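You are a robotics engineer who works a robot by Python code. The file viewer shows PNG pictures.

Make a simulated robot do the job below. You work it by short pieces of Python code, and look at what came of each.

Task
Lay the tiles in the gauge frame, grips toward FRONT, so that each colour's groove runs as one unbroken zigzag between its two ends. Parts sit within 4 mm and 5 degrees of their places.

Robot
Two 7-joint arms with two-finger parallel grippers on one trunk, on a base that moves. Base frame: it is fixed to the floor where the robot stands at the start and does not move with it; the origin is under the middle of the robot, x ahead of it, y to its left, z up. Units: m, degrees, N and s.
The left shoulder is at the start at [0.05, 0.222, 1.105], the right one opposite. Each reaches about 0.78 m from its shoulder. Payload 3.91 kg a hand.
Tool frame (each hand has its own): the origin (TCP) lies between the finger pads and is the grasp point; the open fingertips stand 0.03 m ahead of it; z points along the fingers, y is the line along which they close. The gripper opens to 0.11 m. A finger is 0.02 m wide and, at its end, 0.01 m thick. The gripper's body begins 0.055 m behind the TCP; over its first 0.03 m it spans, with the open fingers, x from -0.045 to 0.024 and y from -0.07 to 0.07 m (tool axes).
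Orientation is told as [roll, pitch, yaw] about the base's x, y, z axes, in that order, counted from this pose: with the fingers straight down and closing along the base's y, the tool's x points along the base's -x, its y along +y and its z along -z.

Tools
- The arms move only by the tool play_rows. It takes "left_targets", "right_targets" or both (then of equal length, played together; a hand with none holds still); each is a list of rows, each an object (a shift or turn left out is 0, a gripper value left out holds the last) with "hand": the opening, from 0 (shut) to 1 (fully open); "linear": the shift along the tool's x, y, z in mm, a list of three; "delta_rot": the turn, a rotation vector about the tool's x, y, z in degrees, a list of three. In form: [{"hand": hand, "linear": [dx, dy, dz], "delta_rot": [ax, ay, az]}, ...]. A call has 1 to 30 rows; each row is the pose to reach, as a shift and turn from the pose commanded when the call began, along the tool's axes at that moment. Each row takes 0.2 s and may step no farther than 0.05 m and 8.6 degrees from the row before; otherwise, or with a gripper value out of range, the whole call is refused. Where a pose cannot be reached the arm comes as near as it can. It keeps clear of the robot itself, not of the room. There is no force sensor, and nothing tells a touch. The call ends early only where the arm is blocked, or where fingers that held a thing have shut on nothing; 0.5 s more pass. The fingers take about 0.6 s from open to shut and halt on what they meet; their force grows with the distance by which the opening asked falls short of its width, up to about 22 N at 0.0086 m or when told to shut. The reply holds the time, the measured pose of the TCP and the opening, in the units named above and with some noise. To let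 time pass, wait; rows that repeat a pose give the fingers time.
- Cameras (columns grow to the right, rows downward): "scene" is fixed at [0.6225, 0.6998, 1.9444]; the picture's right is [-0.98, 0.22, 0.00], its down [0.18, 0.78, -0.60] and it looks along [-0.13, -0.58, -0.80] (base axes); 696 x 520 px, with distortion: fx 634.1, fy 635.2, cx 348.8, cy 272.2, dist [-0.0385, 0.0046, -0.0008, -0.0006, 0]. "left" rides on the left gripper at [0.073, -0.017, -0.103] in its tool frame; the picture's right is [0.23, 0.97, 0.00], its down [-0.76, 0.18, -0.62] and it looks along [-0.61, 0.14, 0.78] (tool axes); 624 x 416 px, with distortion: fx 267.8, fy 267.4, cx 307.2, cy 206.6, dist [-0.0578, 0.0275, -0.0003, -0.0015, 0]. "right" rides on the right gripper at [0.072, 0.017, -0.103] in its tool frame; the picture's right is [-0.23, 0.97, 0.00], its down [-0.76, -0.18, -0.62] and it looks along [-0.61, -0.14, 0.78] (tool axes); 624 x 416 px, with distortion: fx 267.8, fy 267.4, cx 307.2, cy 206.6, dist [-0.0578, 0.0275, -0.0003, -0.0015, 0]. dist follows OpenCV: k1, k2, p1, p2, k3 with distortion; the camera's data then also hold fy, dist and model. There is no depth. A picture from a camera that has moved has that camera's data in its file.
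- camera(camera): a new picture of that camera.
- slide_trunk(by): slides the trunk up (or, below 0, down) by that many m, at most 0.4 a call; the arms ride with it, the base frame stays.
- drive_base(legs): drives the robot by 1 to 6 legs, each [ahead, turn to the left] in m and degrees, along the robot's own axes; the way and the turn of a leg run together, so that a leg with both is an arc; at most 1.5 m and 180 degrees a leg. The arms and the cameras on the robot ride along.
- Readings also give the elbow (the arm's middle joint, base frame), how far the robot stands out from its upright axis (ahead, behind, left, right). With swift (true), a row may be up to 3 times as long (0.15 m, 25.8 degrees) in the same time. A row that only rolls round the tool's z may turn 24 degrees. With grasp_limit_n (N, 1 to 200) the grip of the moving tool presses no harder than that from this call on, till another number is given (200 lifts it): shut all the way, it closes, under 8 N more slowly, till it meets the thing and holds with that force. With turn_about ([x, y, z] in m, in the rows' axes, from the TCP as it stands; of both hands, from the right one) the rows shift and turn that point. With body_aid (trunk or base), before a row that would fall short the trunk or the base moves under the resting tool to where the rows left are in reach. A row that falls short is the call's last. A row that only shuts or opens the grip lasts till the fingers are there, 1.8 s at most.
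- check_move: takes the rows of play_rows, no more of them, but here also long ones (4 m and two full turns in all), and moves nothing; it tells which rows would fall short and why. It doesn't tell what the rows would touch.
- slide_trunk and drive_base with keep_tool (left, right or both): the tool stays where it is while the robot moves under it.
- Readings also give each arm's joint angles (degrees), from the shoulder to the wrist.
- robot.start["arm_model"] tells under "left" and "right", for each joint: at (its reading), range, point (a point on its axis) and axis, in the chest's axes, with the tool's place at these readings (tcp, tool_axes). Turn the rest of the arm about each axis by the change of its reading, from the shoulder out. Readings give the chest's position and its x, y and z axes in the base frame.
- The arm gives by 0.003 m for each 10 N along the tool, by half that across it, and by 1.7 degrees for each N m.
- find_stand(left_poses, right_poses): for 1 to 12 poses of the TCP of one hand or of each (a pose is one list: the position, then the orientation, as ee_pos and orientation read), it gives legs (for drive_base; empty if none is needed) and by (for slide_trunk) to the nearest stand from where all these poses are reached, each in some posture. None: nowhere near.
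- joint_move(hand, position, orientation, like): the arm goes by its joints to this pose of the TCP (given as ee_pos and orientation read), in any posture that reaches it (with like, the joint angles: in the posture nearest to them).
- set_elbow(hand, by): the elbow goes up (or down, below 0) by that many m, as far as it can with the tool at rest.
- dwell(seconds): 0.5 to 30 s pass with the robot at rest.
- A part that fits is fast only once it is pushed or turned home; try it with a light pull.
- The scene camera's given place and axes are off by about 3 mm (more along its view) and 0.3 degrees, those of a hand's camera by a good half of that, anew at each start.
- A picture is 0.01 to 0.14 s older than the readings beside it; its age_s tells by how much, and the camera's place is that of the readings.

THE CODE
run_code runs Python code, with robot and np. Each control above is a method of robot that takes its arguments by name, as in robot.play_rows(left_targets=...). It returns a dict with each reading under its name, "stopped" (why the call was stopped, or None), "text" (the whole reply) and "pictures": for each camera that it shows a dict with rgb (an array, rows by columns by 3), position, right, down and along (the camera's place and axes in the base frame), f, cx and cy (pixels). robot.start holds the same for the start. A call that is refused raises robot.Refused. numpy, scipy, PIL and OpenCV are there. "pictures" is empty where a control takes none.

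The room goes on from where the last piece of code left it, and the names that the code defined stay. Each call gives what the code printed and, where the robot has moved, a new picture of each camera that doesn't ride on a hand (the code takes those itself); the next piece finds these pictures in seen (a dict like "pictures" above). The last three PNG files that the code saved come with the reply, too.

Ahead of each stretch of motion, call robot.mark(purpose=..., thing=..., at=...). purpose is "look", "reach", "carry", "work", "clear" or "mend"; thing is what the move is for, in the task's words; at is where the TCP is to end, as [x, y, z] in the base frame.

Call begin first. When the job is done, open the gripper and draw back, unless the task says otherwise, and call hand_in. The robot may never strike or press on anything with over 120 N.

Request:
begin()

```text
The code runs in /workdir/runs/start0.
clock: 0.0
left_ee_pos: [0.4017, 0.0426, 1.0768]
left_orientation: [0.0, 0.0, 0.0]
left_finger_gap: 0.1099
left_joint angles: [119.2, 21.3, -95.9, 94.9, 117.5, -92.8, 72.8]
left_elbow: [0.3008, 0.3093, 1.24]
right_ee_pos: [0.2079, -0.1867, 1.091]
right_orientation: [0.1, 0.1, 0.1]
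right_finger_gap: 0.11
right_joint angles: [3.8, 134.7, 40.2, 139.7, -30.7, 78.2, -121.4]
right_elbow: [0.0517, -0.4259, 1.322]
trunk travel left (down, up): [-0.347, 0.135]
robot x, y, heading: [-0.0025, 0.0002, -0.1]
stands out: [0.446, 0.293, 0.371, 0.496]
chest position: [0.002, 0.0006, 1.1056]
chest axes: [[1.0, 0.0, 0.0], [0.0, 1.0, 0.0], [0.0, 0.0, 1.0]]
at 0 s; pictures: scene
```

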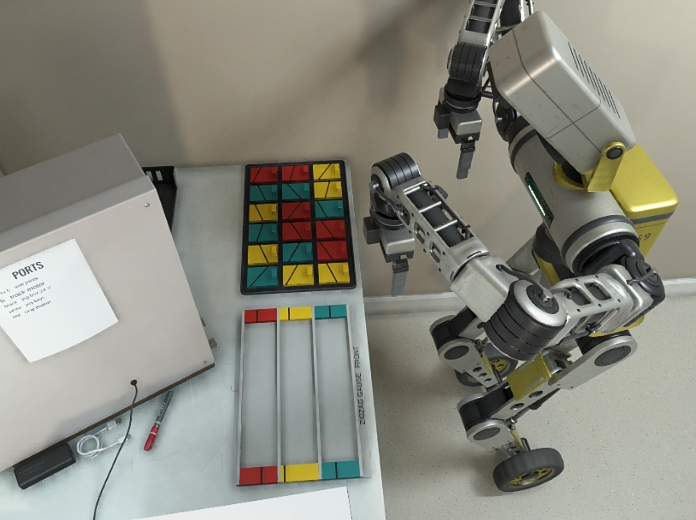

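```python
import cv2, json
from PIL import Image
print({k:(v if k not in('pictures',) else list(v)) for k,v in robot.start.items()})
r=robot.camera(camera='scene')
S=r['pictures']['scene']
print({k:v for k,v in S.items() if k!='rgb'})
im=Image.fromarray(S['rgb'])
im.crop((225,145,385,305)).resize((1120,1120),Image.BICUBIC).save('a.png')
im.crop((215,290,395,500)).resize((990,1155),Image.BICUBIC).save('b.png')
L=robot.camera(camera='left')['pictures']['left'];Rr=robot.camera(camera='right')['pictures']['right']
Image.fromarray(np.vstack([L['rgb'],Rr['rgb']])).resize((936,1248),Image.BICUBIC).save('c.png')
print({k:v for k,v in L.items() if k!='rgb'})
```

```text
{'stopped': None, 'text': 'clock: 0.0\nleft_ee_pos: [0.4017, 0.0426, 1.0768]\nleft_orientation: [0.0, 0.0, 0.0]\nleft_finger_gap: 0.1099\nleft_joint angles: [119.2, 21.3, -95.9, 94.9, 117.5, -92.8, 72.8]\nleft_elbow: [0.3008, 0.3093, 1.24]\nright_ee_pos: [0.2079, -0.1867, 1.091]\nright_orientation: [0.1, 0.1, 0.1]\nright_finger_gap: 0.11\nright_joint angles: [3.8, 134.7, 40.2, 139.7, -30.7, 78.2, -121.4]\nright_elbow: [0.0517, -0.4259, 1.322]\ntrunk travel left (down, up): [-0.347, 0.135]\nrobot x, y, heading: [-0.0025, 0.0002, -0.1]\nstands out: [0.446, 0.293, 0.371, 0.496]\nchest position: [0.002, 0.0006, 1.1056]\nchest axes: [[1.0, 0.0, 0.0], [0.0, 1.0, 0.0], [0.0, 0.0, 1.0]]', 'clock': 0.0, 'left_ee_pos': [0.4017, 0.0426, 1.0768], 'left_orientation': [0.0, 0.0, 0.0], 'left_finger_gap': 0.1099, 'left_joint angles': [119.2, 21.3, -95.9, 94.9, 117.5, -92.8, 72.8], 'left_elbow': [0.3008, 0.3093, 1.24], 'right_ee_pos': [0.2079, -0.1867, 1.091], 'right_orientation': [0.1, 0.1, 0.1], 'right_finger_gap': 0.11, 'right_joint angles': [3.8, 134.7, 40.2, 139.7, -30.7, 78.2, -121.4], 'right_elbow': [0.0517, -0.4259, 1.322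], 'trunk travel left (down, up)': [-0.347, 0.135], 'robot x, y, heading': [-0.0025, 0.0002, -0.1], 'stands out': [0.446, 0.293, 0.371, 0.496], 'chest position': [0.002, 0.0006, 1.1056], 'chest axes': [[1.0, 0.0, 0.0], [0.0, 1.0, 0.0], [0.0, 0.0, 1.0]], 'pictures': ['scene', 'right', 'left'], 'arm_model': {'left': {'at': [119.24, 21.35, -95.87, 94.85, 117.46, -92.79, 72.78], 'range': [[-66.0, 170.0], [-23.0, 147.0], [-147.0, 147.0], [2.0, 144.0], [-164.0, 164.0], [-115.0, 115.0], [-172.0, 172.0]], 'point': [[0.05, 0.1578, 0.0], [0.05, 0.2222, 0.0], [0.1226, 0.2547, 0.0406], [0.2992, 0.312, 0.1371], [0.3433, 0.2298, 0.1508], [0.4012, 0.043, 0.1604], [0.4012, 0.043, 0.1054]], 'axis': [[0.0, -1.0, 0.0], [-0.4884, 0.0, 0.8726], [-0.8127, -0.364, -0.4549], [0.4534, 0.0953, -0.8862], [-0.2959, 0.954, -0.0488], [-0.9551, -0.2963, -0.0001], [-0.0002, 0.0001, 1.0]], 'slides': [False, False, False, False, False, False, False], 'tcp': [0.4013, 0.043, -0.0296], 'tool_axes': [[-1.0, -0.0002, -0.0002], [-0.0002, 1.0, -0.0001], [0.0002, -0.0001, -1.0]]}, 'right': {'at': [3.82, 134.66, 40.17, 139.66, -30.69, 78.16, -121.38], 'range': [[-66.0, 170.0], [-23.0, 147.0], [-147.0, 147.0], [2.0, 144.0], [-164.0, 164.0], [-115.0, 115.0], [-172.0, 172.0]], 'point': [[0.05, -0.1578, 0.0], [0.05, -0.2222, 0.0], [0.0458, -0.2857, 0.0626], [0.0507, -0.4249, 0.2189], [0.1082, -0.3501, 0.2168], [0.208, -0.1865, 0.1766], [0.208, -0.1865, 0.1216]], 'axis': [[0.0, -1.0, 0.0], [-0.9978, 0.0, -0.0667], [-0.0469, -0.7113, 0.7013], [-0.6798, 0.5371, 0.4994], [0.5094, 0.8357, -0.2053], [-0.8539, 0.5205, -0.0001], [0.0001, -0.0001, -1.0]], 'slides': [False, False, False, False, False, False, False], 'tcp': [0.208, -0.1865, -0.0134], 'tool_axes': [[-1.0, -0.0002, -0.0001], [-0.0002, 1.0, -0.0001], [0.0001, -0.0001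, -1.0]]}}}
{'position': array([0.6225, 0.6998, 1.9444]), 'right': array([-0.9756,  0.2196,  0.    ]), 'down': array([ 0.1758,  0.781 , -0.5993]), 'along': array([-0.1316, -0.5847, -0.8005]), 'f': 634.1, 'cx': 348.8, 'cy': 272.2, 'fy': 635.2, 'dist': array([-0.0385,  0.0046, -0.0008, -0.0006,  0.    ]), 'model': 'radial', 'age_s': 0.063}
{'position': array([0.3293, 0.026 , 1.1793]), 'right': array([-2.276e-01,  9.738e-01,  5.000e-04]), 'down': array([0.761 , 0.1775, 0.624 ]), 'along': array([ 0.6076,  0.1423, -0.7814]), 'f': 267.8, 'cx': 307.2, 'cy': 206.6, 'fy': 267.4, 'dist': array([-0.0578,  0.0275, -0.0003, -0.0015,  0.    ]), 'model': 'radial', 'age_s': 0.082}
at 0 s; pictures: a.png, b.png, c.png
```

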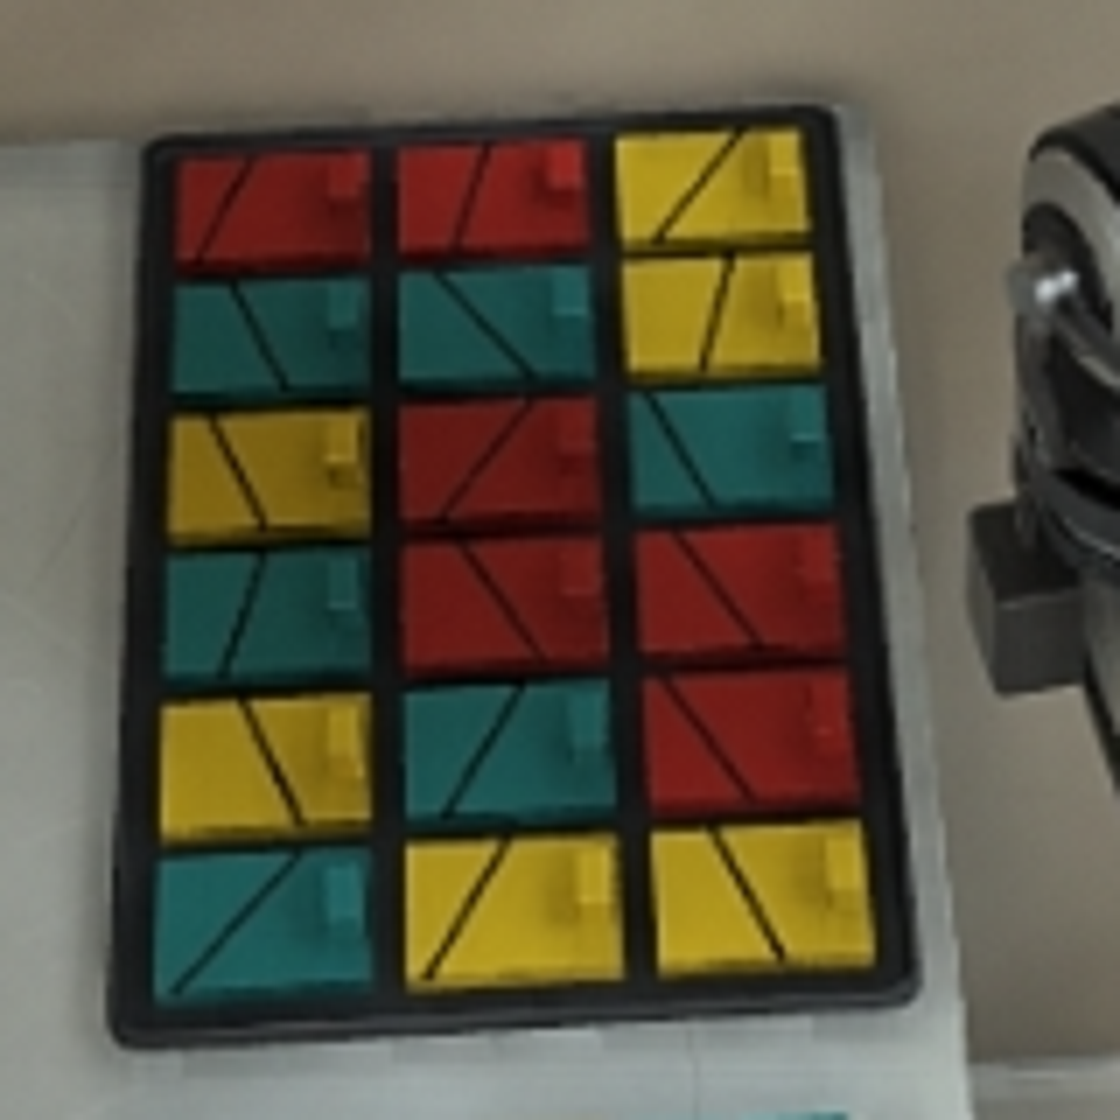

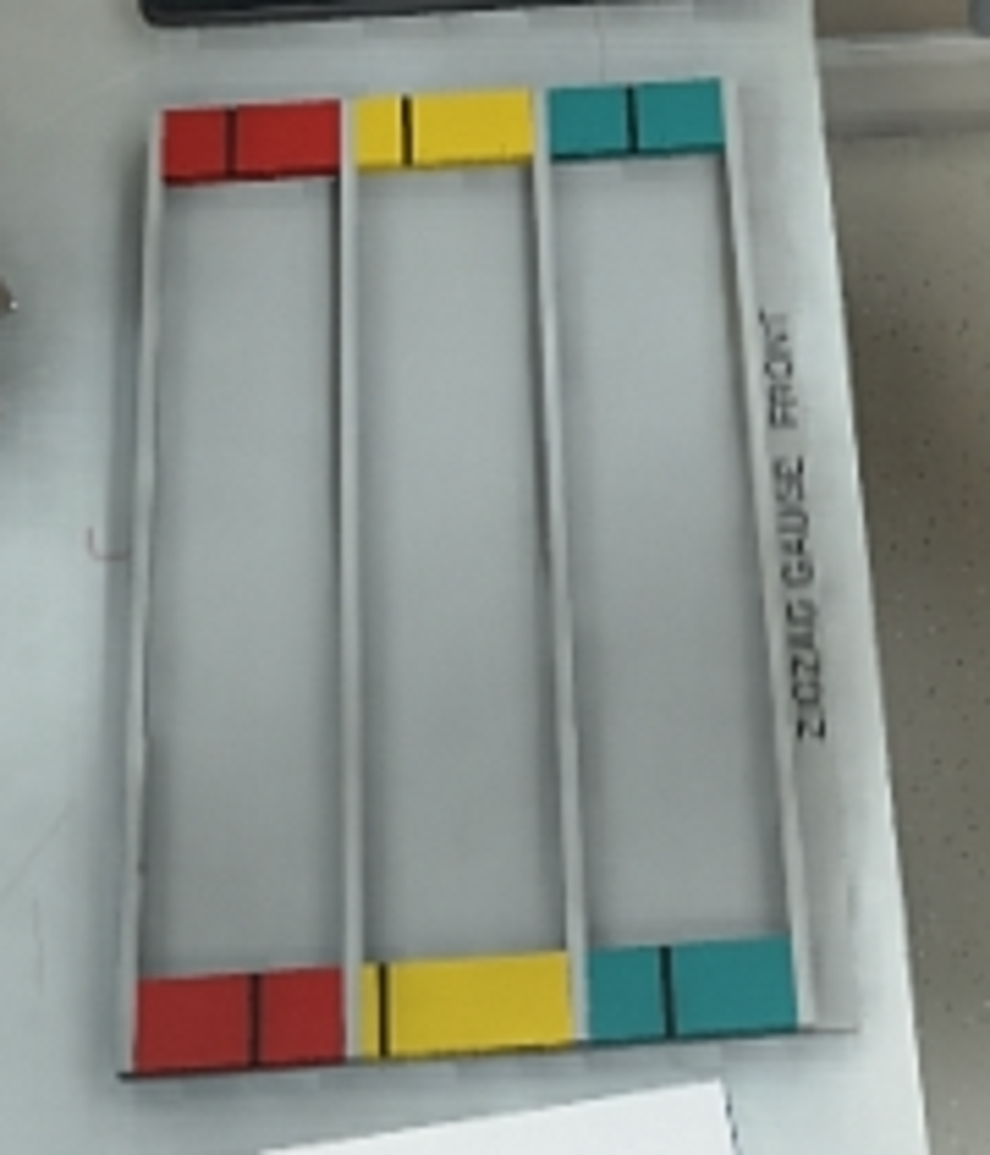

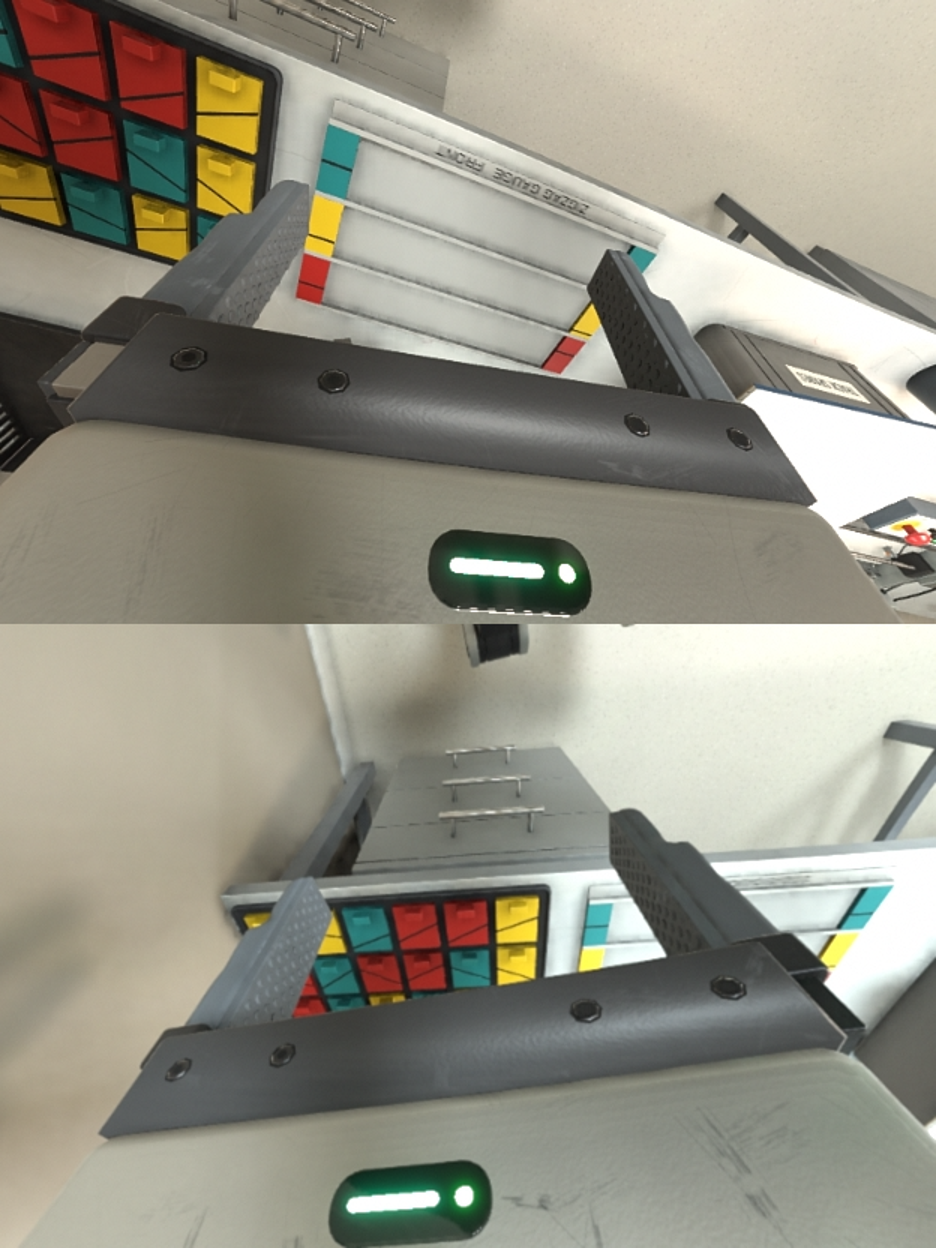

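```python
def snap(cam,n=1):
    ps=[robot.camera(camera=cam)['pictures'][cam] for _ in range(n)]
    P=dict(ps[0]); P['rgb']=np.mean([p['rgb'].astype(float) for p in ps],0).round().astype(np.uint8)
    for k in('position','right','down','along'): P[k]=np.mean([np.array(p[k]) for p in ps],0)
    return P
def Kof(P): return np.array([[P['f'],0,P['cx']],[0,P['fy'],P['cy']],[0,0,1]])
def Rof(P):
    M=np.array([P['right'],P['down'],P['along']]); u,s,vt=np.linalg.svd(M); return u@vt
def ray(P,uv):
    uv=np.array(uv,float).reshape(-1,1,2)
    n=cv2.undistortPointsIter(uv,Kof(P),np.array(P['dist']),None,None,(3,50,1e-9)).reshape(-1,2)
    d=np.c_[n,np.ones(len(n))]@Rof(P); return d/np.linalg.norm(d,axis=1)[:,None]
def proj(P,X):
    X=np.array(X,float).reshape(-1,3); c=(X-P['position'])@Rof(P).T
    return cv2.projectPoints(c,np.zeros(3),np.zeros(3),Kof(P),np.array(P['dist']))[0].reshape(-1,2)
def onz(P,uv,z):
    d=ray(P,uv); t=(z-P['position'][2])/d[:,2]; return P['position']+d*t[:,None]
def tri(obs):
    A=np.zeros((3,3));b=np.zeros(3)
    for P,uv in obs:
        d=ray(P,uv)[0];M=np.eye(3)-np.outer(d,d);A+=M;b+=M@P['position']
    X=np.linalg.solve(A,b); return X,[ (proj(P,X)[0]-uv).round(1) for P,uv in obs]
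def crop(P,box,s,name):
    x0,y0,x1,y1=box
    im=Image.fromarray(P['rgb']).crop(box).resize(((x1-x0)*s,(y1-y0)*s),Image.BICUBIC); im.save(name); return im
S0=snap('scene',12);L0=snap('left',8);R0=snap('right',8)
crop(L0,(0,0,250,210),5,'a.png');crop(L0,(190,50,450,260),5,'b.png');crop(R0,(140,150,624,280),3,'c.png')
```

```text
at 0 s; pictures: a.png, b.png, c.png
```

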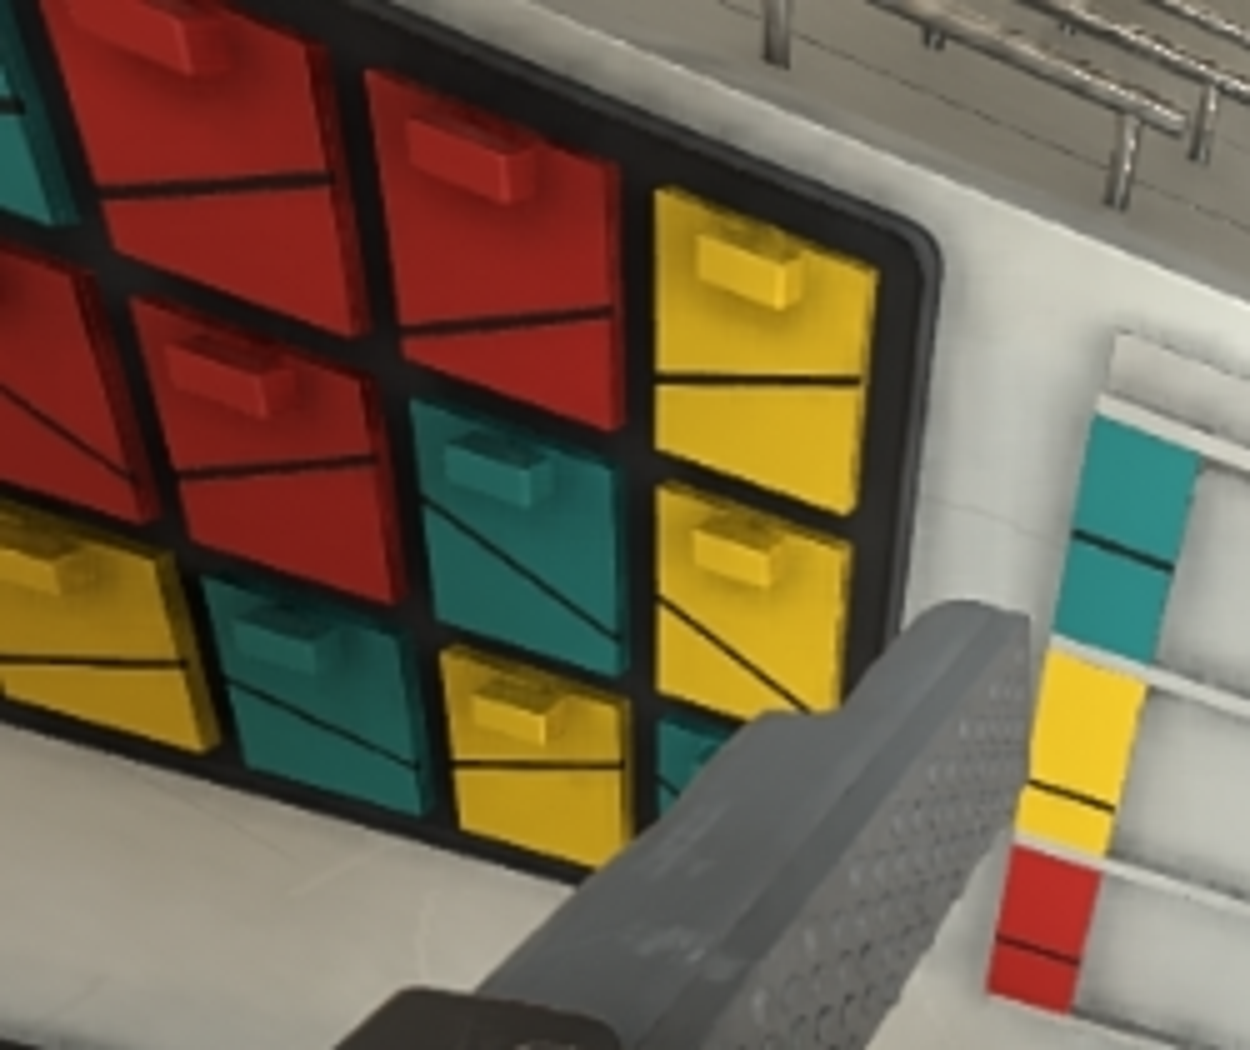

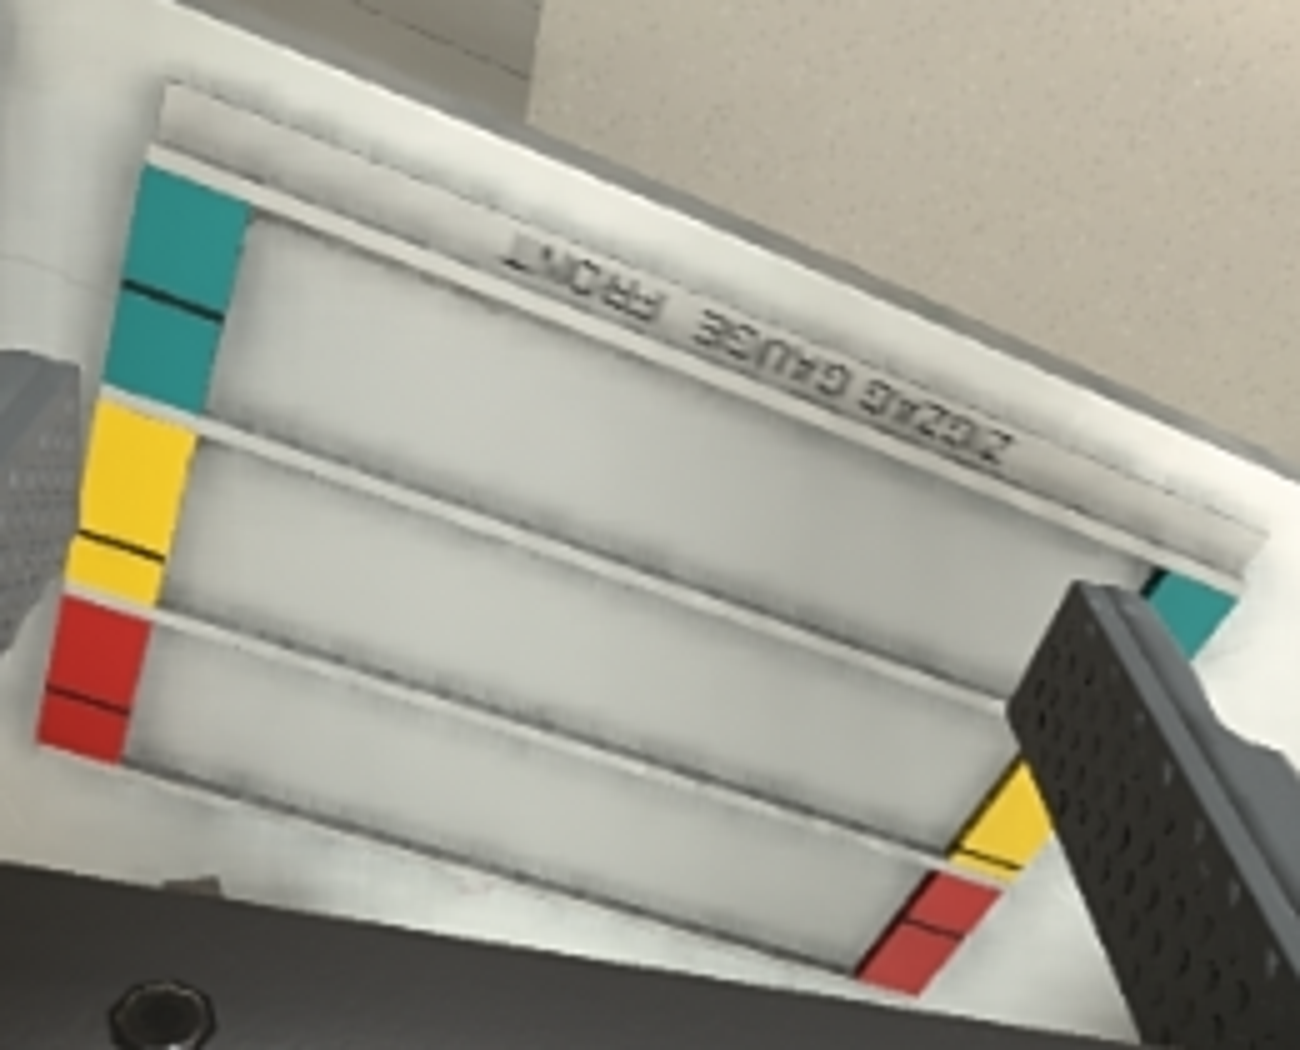

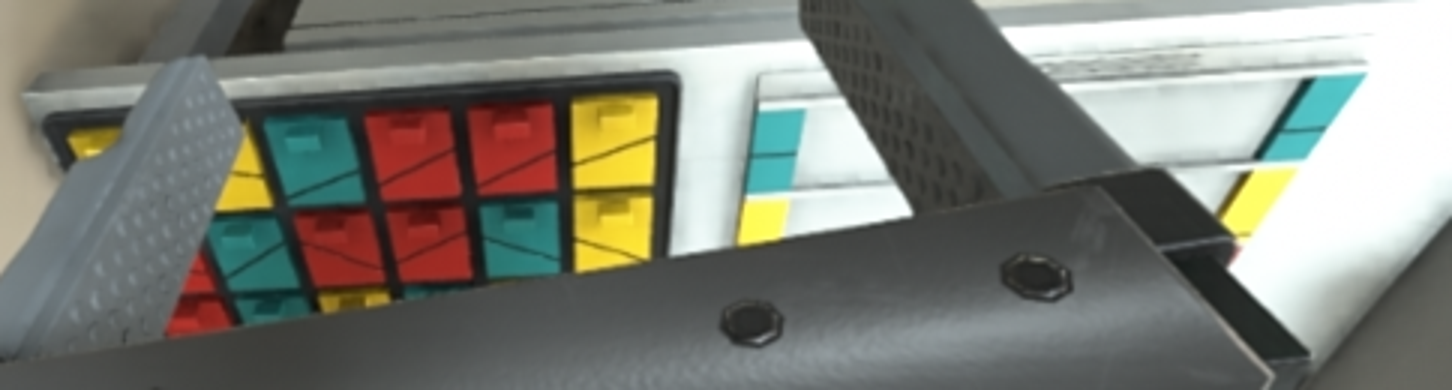

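```python
def px(o,s,p): return np.array(o)+np.array(p)/s-0.5
sb=lambda p:px((215,290),5.5,p); lb=lambda p:px((190,50),5,p); rc=lambda p:px((140,150),3,p)
sa=lambda p:px((225,145),7,p); la=lambda p:px((0,0),5,p)
pts={'tgo':((630,86),(123,284),(750,156)),'tgi':((634,153),(223,319),(797,153)),'ygo':((406,96),(79,534),None),'ygi':((409,163),(165,559),None),
'rgo':((231,108),(47,689),None),'rgi':((232,175),(130,712),None),'Lrgi':((255,973),(905,920),None),'Lrgo':((256,1066),(963,937),None),
'Lygi':((382,964),(955,850),None),'Lygo':((386,1057),(1022,868),None),'Ltif':((790,937),(1170,570),(1312,78)),'Ltof':((798,1027),(1238,599),(1367,73))}
np.set_printoptions(precision=4,suppress=True,linewidth=160)
for k,(a,b,c) in pts.items():
    print(k,tri([(S0,sb(a)),(L0,lb(b))]))
    if c: print('   LR',tri([(R0,rc(c)),(L0,lb(b))]))
for k,(a,b,c) in {'y1':((711,826),(656,378),(572,165)),'y2':((783,960),(860,381),(657,136)),'r1':((663,677),(400,332),(478,185)),'r2':((752,799),(611,312),(556,149)),'yb1':((243,699),(454,766),None),'yb2':((303,824),(623,765),None)}.items():
    print(k,tri([(S0,sa(a)),(L0,la(b))]))
    if c: print('   LR',tri([(R0,rc(c)),(L0,la(b))]))
```

```text
tgo (array([ 0.4919, -0.0829,  0.7635]), [array([-0.1, -0.1]), array([ 0.1, -0.1])])
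   LR (array([ 0.4893, -0.0813,  0.7707]), [array([ 0., -0.]), array([-0.,  0.])])
tgi (array([ 0.4967, -0.0522,  0.7617]), [array([-0.1, -0.1]), array([ 0.2, -0.1])])
   LR (array([ 0.4929, -0.0506,  0.772 ]), [array([ 0., -0.]), array([-0.,  0.])])
ygo (array([ 0.5816, -0.0954,  0.7669]), [array([0., 0.]), array([-0.1,  0. ])])
ygi (array([ 0.586 , -0.0658,  0.7644]), [array([-0.2, -0.2]), array([ 0.3, -0.2])])
rgo (array([ 0.652 , -0.1073,  0.7649]), [array([-0.1, -0.2]), array([ 0.3, -0.1])])
rgi (array([ 0.6561, -0.0763,  0.7641]), [array([-0.2, -0.3]), array([ 0.4, -0.2])])
Lrgi (array([0.692 , 0.251 , 0.7664]), [array([0.1, 0.1]), array([-0.1,  0.1])])
Lrgo (array([0.6971, 0.2816, 0.7641]), [array([-0.3, -0.2]), array([ 0.3, -0.2])])
Lygi (array([0.6492, 0.2568, 0.766 ]), [array([-0.2, -0.1]), array([ 0.1, -0.1])])
Lygo (array([0.653 , 0.2889, 0.7651]), [array([-0.1, -0.1]), array([ 0.1, -0.1])])
Ltif (array([0.5089, 0.279 , 0.7666]), [array([0.3, 0.1]), array([-0.3,  0.2])])
   LR (array([0.5069, 0.2753, 0.7717]), [array([ 0.7, -0.4]), array([-0.7,  0.2])])
Ltof (array([0.5138, 0.3099, 0.7658]), [array([0., 0.]), array([-0.,  0.])])
   LR (array([0.5106, 0.3053, 0.7726]), [array([-0.1,  0. ]), array([ 0.1, -0. ])])
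y1 (array([ 0.4738, -0.2053,  0.7596]), [array([-0., -0.]), array([ 0., -0.])])
   LR (array([ 0.4699, -0.1991,  0.7706]), [array([-0. ,  0.1]), array([ 0.1, -0.1])])
y2 (array([ 0.4617, -0.1466,  0.7585]), [array([-0.1, -0.1]), array([ 0.3, -0.1])])
   LR (array([ 0.4573, -0.1408,  0.7728]), [array([-0.1,  0.1]), array([ 0.2, -0.1])])
r1 (array([ 0.4771, -0.2744,  0.759 ]), [array([-0.1, -0.4]), array([ 0.9, -0.1])])
   LR (array([ 0.472 , -0.2651,  0.7723]), [array([-0.2,  0.5]), array([ 0.6, -0.5])])
r2 (array([ 0.458 , -0.2147,  0.759 ]), [array([-0.1, -0.2]), array([ 0.4, -0.1])])
   LR (array([ 0.4538, -0.2073,  0.7718]), [array([-0.1,  0.3]), array([ 0.4, -0.3])])
yb1 (array([ 0.6204, -0.293 ,  0.7636]), [array([-0.1, -0.5]), array([ 0.8, -0.1])])
yb2 (array([ 0.6082, -0.2359,  0.7616]), [array([-0.1, -0.4]), array([ 0.6, -0.2])])
at 0 s; pictures: none, as the robot has not moved
```

```python
def rect(P,z,c,ang,w,h,res=0.0005):
    # top view; picture right = -y' , picture up = +x'
    a=np.radians(ang); ex=np.array([np.cos(a),np.sin(a)]); ey=np.array([-np.sin(a),np.cos(a)])
    W=int(round(w/res));H=int(round(h/res))
    jj,ii=np.meshgrid(np.arange(W),np.arange(H))
    xy=np.array(c)[:2]+((H/2-ii-.5)*res)[...,None]*ex+((W/2-jj-.5)*res)[...,None]*ey
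    X=np.concatenate([xy,np.full((H,W,1),z)],2).reshape(-1,3)
    uv=proj2(P,X).reshape(H,W,2).astype(np.float32)
    return cv2.remap(P['rgb'],uv[...,0],uv[...,1],cv2.INTER_CUBIC)
def proj2(P,X):
    X=np.array(X,float).reshape(-1,3); c=(X-P['position'])@Rof(P).T
    zz=np.maximum(c[:,2],1e-4)
    x=c[:,0]/zz;y=c[:,1]/zz;r2=x*x+y*y;k1,k2,p1,p2,k3=P['dist']
    f=1+k1*r2+k2*r2*r2+k3*r2**3
    return np.c_[P['f']*(x*f+2*p1*x*y+p2*(r2+2*x*x))+P['cx'],P['fy']*(y*f+p1*(r2+2*y*y)+2*p2*x*y)+P['cy']]
proj=proj2
Image.fromarray(rect(S0,0.762,(0.65,-0.1),0,1.3,0.8,0.001)).save('a.png')
print(onz(S0,[sa(p) for p in[(178,158),(804,128),(875,955),(153,995)]],0.761))
print(onz(S0,[sb(p) for p in[(163,182),(725,151),(790,937),(138,980)]],0.765))
```

```text
[[ 0.6083 -0.5632  0.761 ]
 [ 0.3723 -0.5266  0.761 ]
 [ 0.4319 -0.1397  0.761 ]
 [ 0.6663 -0.1758  0.761 ]]
[[ 0.6831 -0.0774  0.765 ]
 [ 0.461  -0.0426  0.765 ]
 [ 0.5093  0.2782  0.765 ]
 [ 0.7321  0.244   0.765 ]]
at 0 s; pictures: a.png
```

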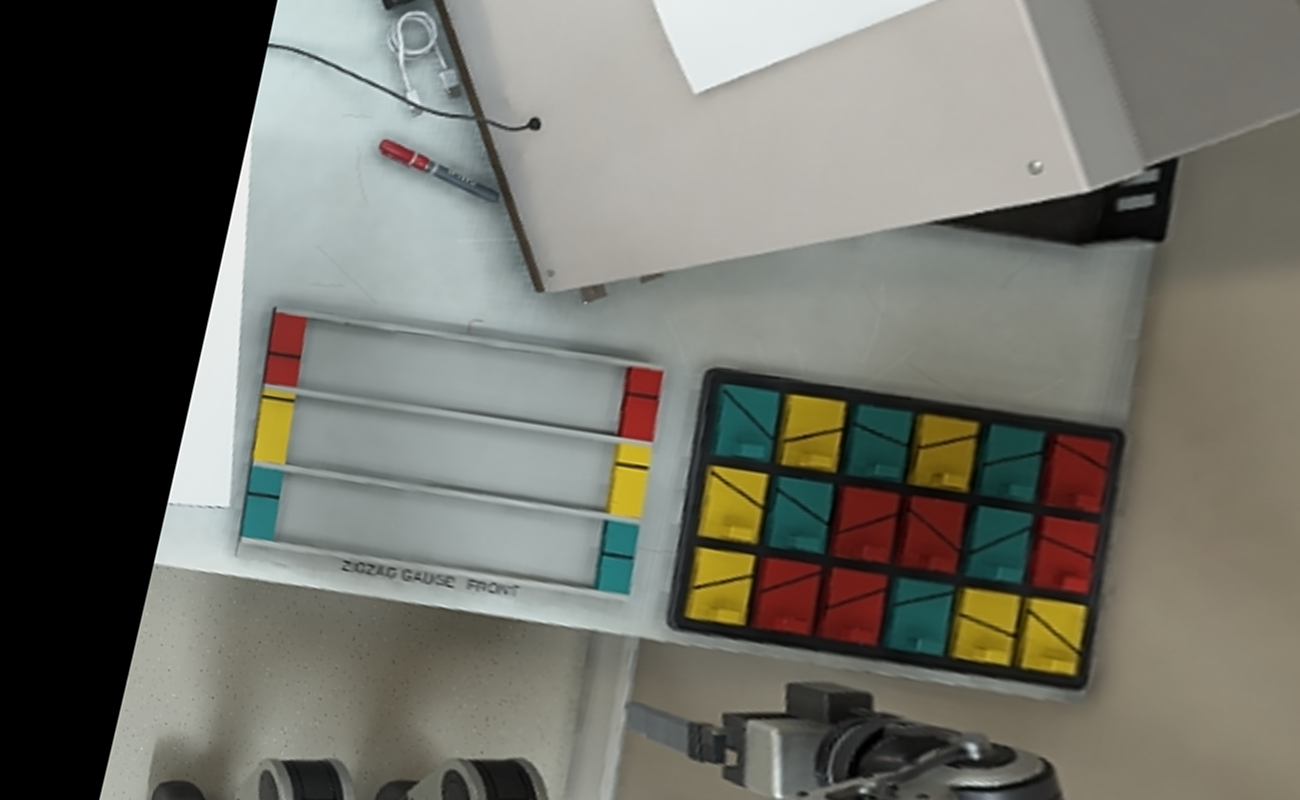

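```python
ANG=-8.7
Image.fromarray(rect(S0,0.762,(0.52,-0.352),ANG,0.45,0.28,0.0003)).save('a.png')
Image.fromarray(rect(S0,0.765,(0.596,0.10),ANG,0.45,0.28,0.0003)).save('b.png')
Image.fromarray(rect(L0,0.762,(0.52,-0.352+0.1),ANG,0.45,0.28,0.0003)).save('c.png')
```

```text
at 0 s; pictures: a.png, b.png, c.png
```

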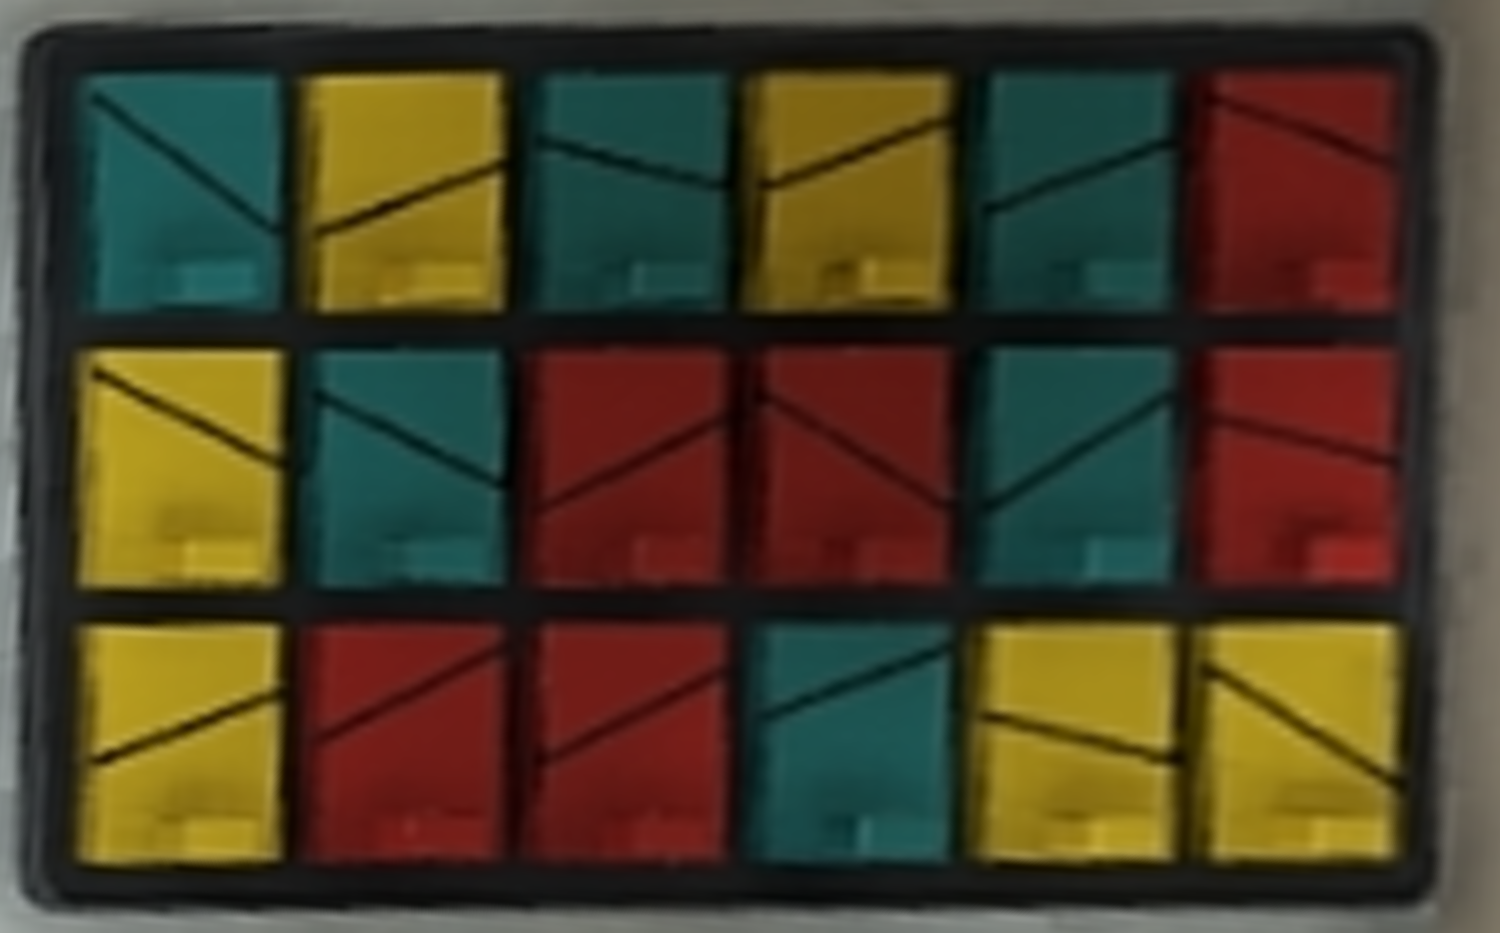

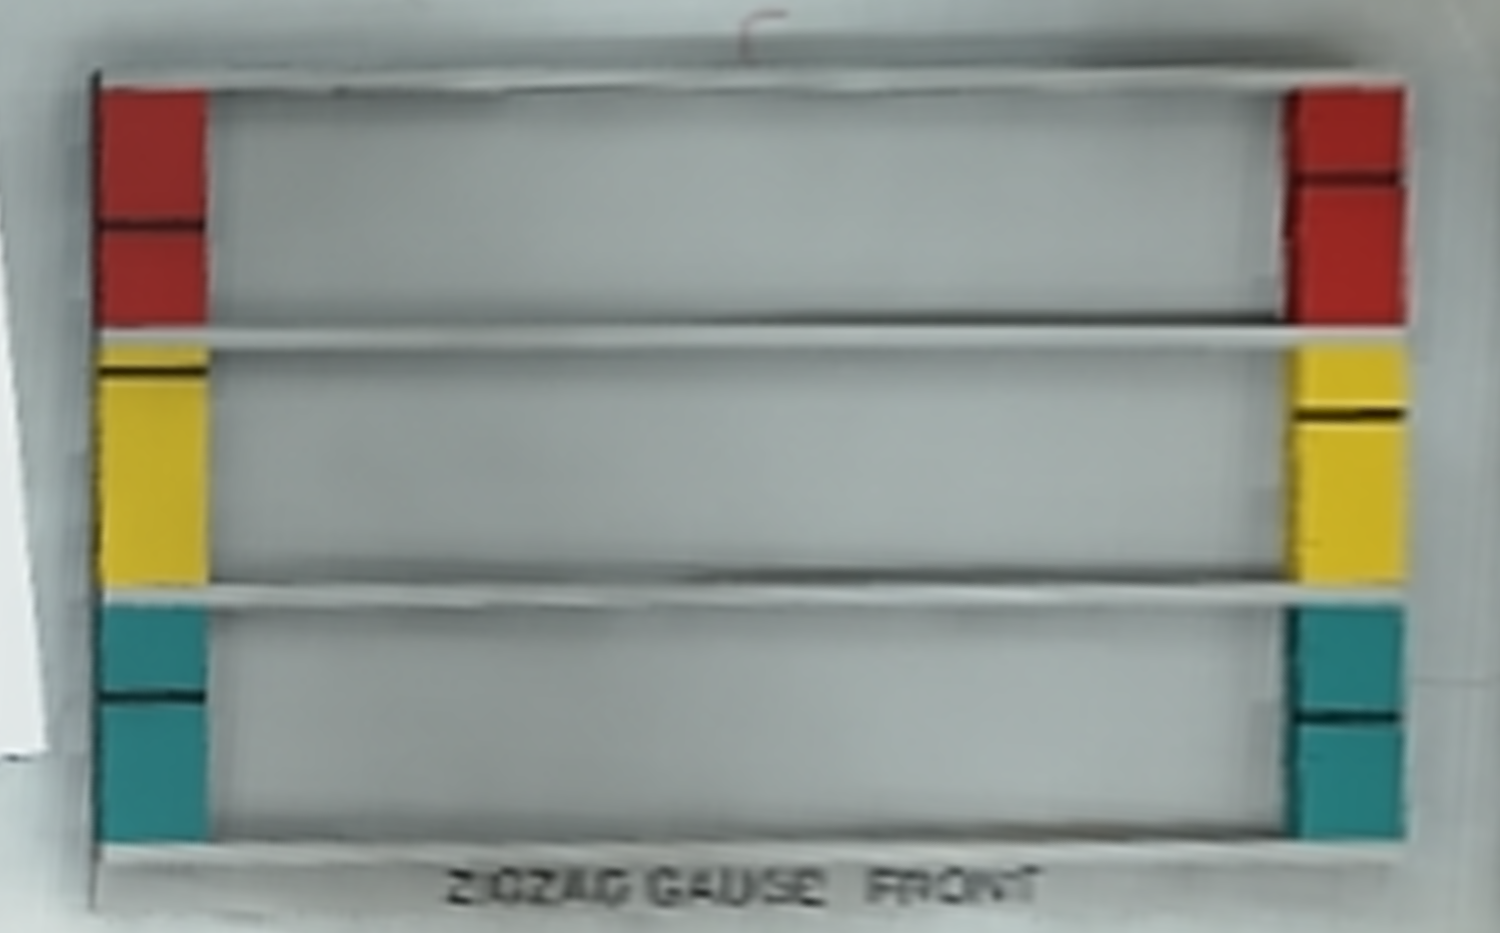

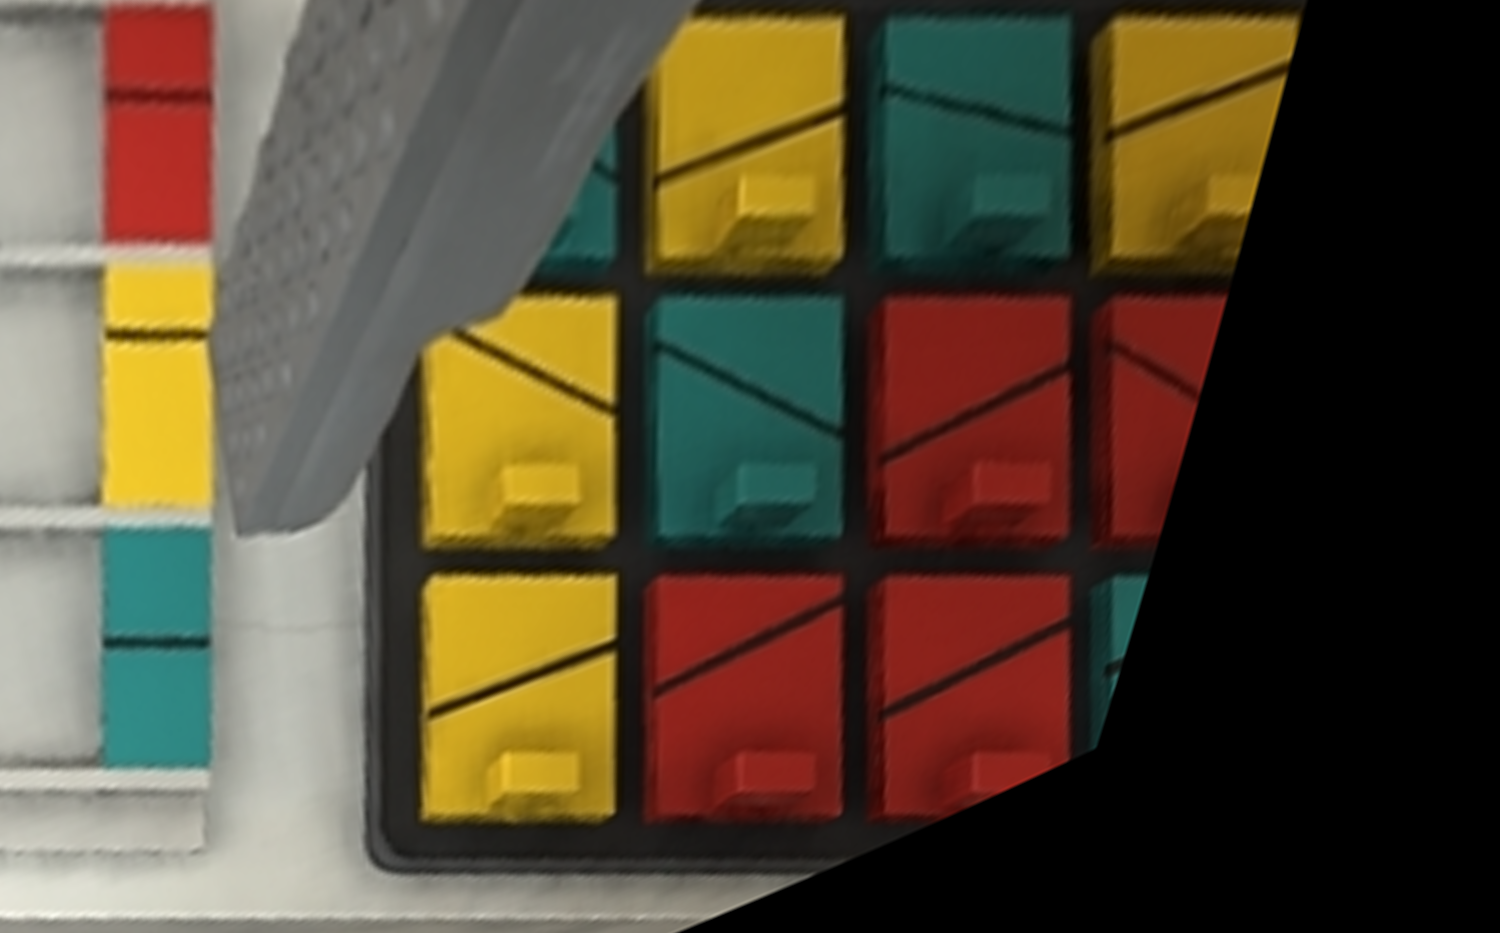

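```python
crop(L0,(424,170,624,416),5,'a.png'); crop(R0,(120,0,440,220),4,'b.png'); crop(S0,(0,0,696,520),2,'c.png')
print('white corner',tri([(S0,(346,487)),(L0,(503,258))]))
print('wall base',onz(S0,[(370,315),(690,295)],0.0))
print('wheel',onz(S0,[(528,470)],0.1))
for z in(0.3,0.4,0.5,0.6): print('knee',z,onz(S0,[(458,405),(430,330)],z))
for i in range(6):
    r=robot.camera(camera='right'); print({k:v for k,v in r.items() if k not in('pictures','text')}, r['pictures']['right']['position'], r['pictures']['right']['along'])
```

```text
white corner (array([0.5542, 0.3753, 0.927 ]), [array([-0.1, -0. ]), array([ 0.1, -0.1])])
wall base [[ 0.2702 -0.5134 -0.    ]
 [-0.9297 -0.3322 -0.    ]]
wheel [[-0.0385  0.1831  0.1   ]]
knee 0.3 [[ 0.155   0.0201  0.3   ]
 [ 0.1597 -0.2335  0.3   ]]
knee 0.4 [[ 0.1834  0.0615  0.4   ]
 [ 0.1878 -0.1768  0.4   ]]
knee 0.5 [[ 0.2119  0.1028  0.5   ]
 [ 0.216  -0.12    0.5   ]]
knee 0.6 [[ 0.2403  0.1441  0.6   ]
 [ 0.2441 -0.0633  0.6   ]]
{'stopped': None, 'taken': ''} [ 0.1353 -0.1687  1.195 ] [ 0.6067 -0.1412 -0.7823]
{'stopped': None, 'taken': ''} [ 0.1353 -0.1687  1.195 ] [ 0.6067 -0.1412 -0.7823]
{'stopped': None, 'taken': ''} [ 0.1353 -0.1687  1.195 ] [ 0.6067 -0.1412 -0.7823]
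{'stopped': None, 'taken': ''} [ 0.1353 -0.1687  1.195 ] [ 0.6067 -0.1412 -0.7823]
{'stopped': None, 'taken': ''} [ 0.1353 -0.1687  1.195 ] [ 0.6067 -0.1412 -0.7823]
{'stopped': None, 'taken': ''} [ 0.1353 -0.1687  1.195 ] [ 0.6067 -0.1412 -0.7823]
at 0 s; pictures: a.png, b.png, c.png
```

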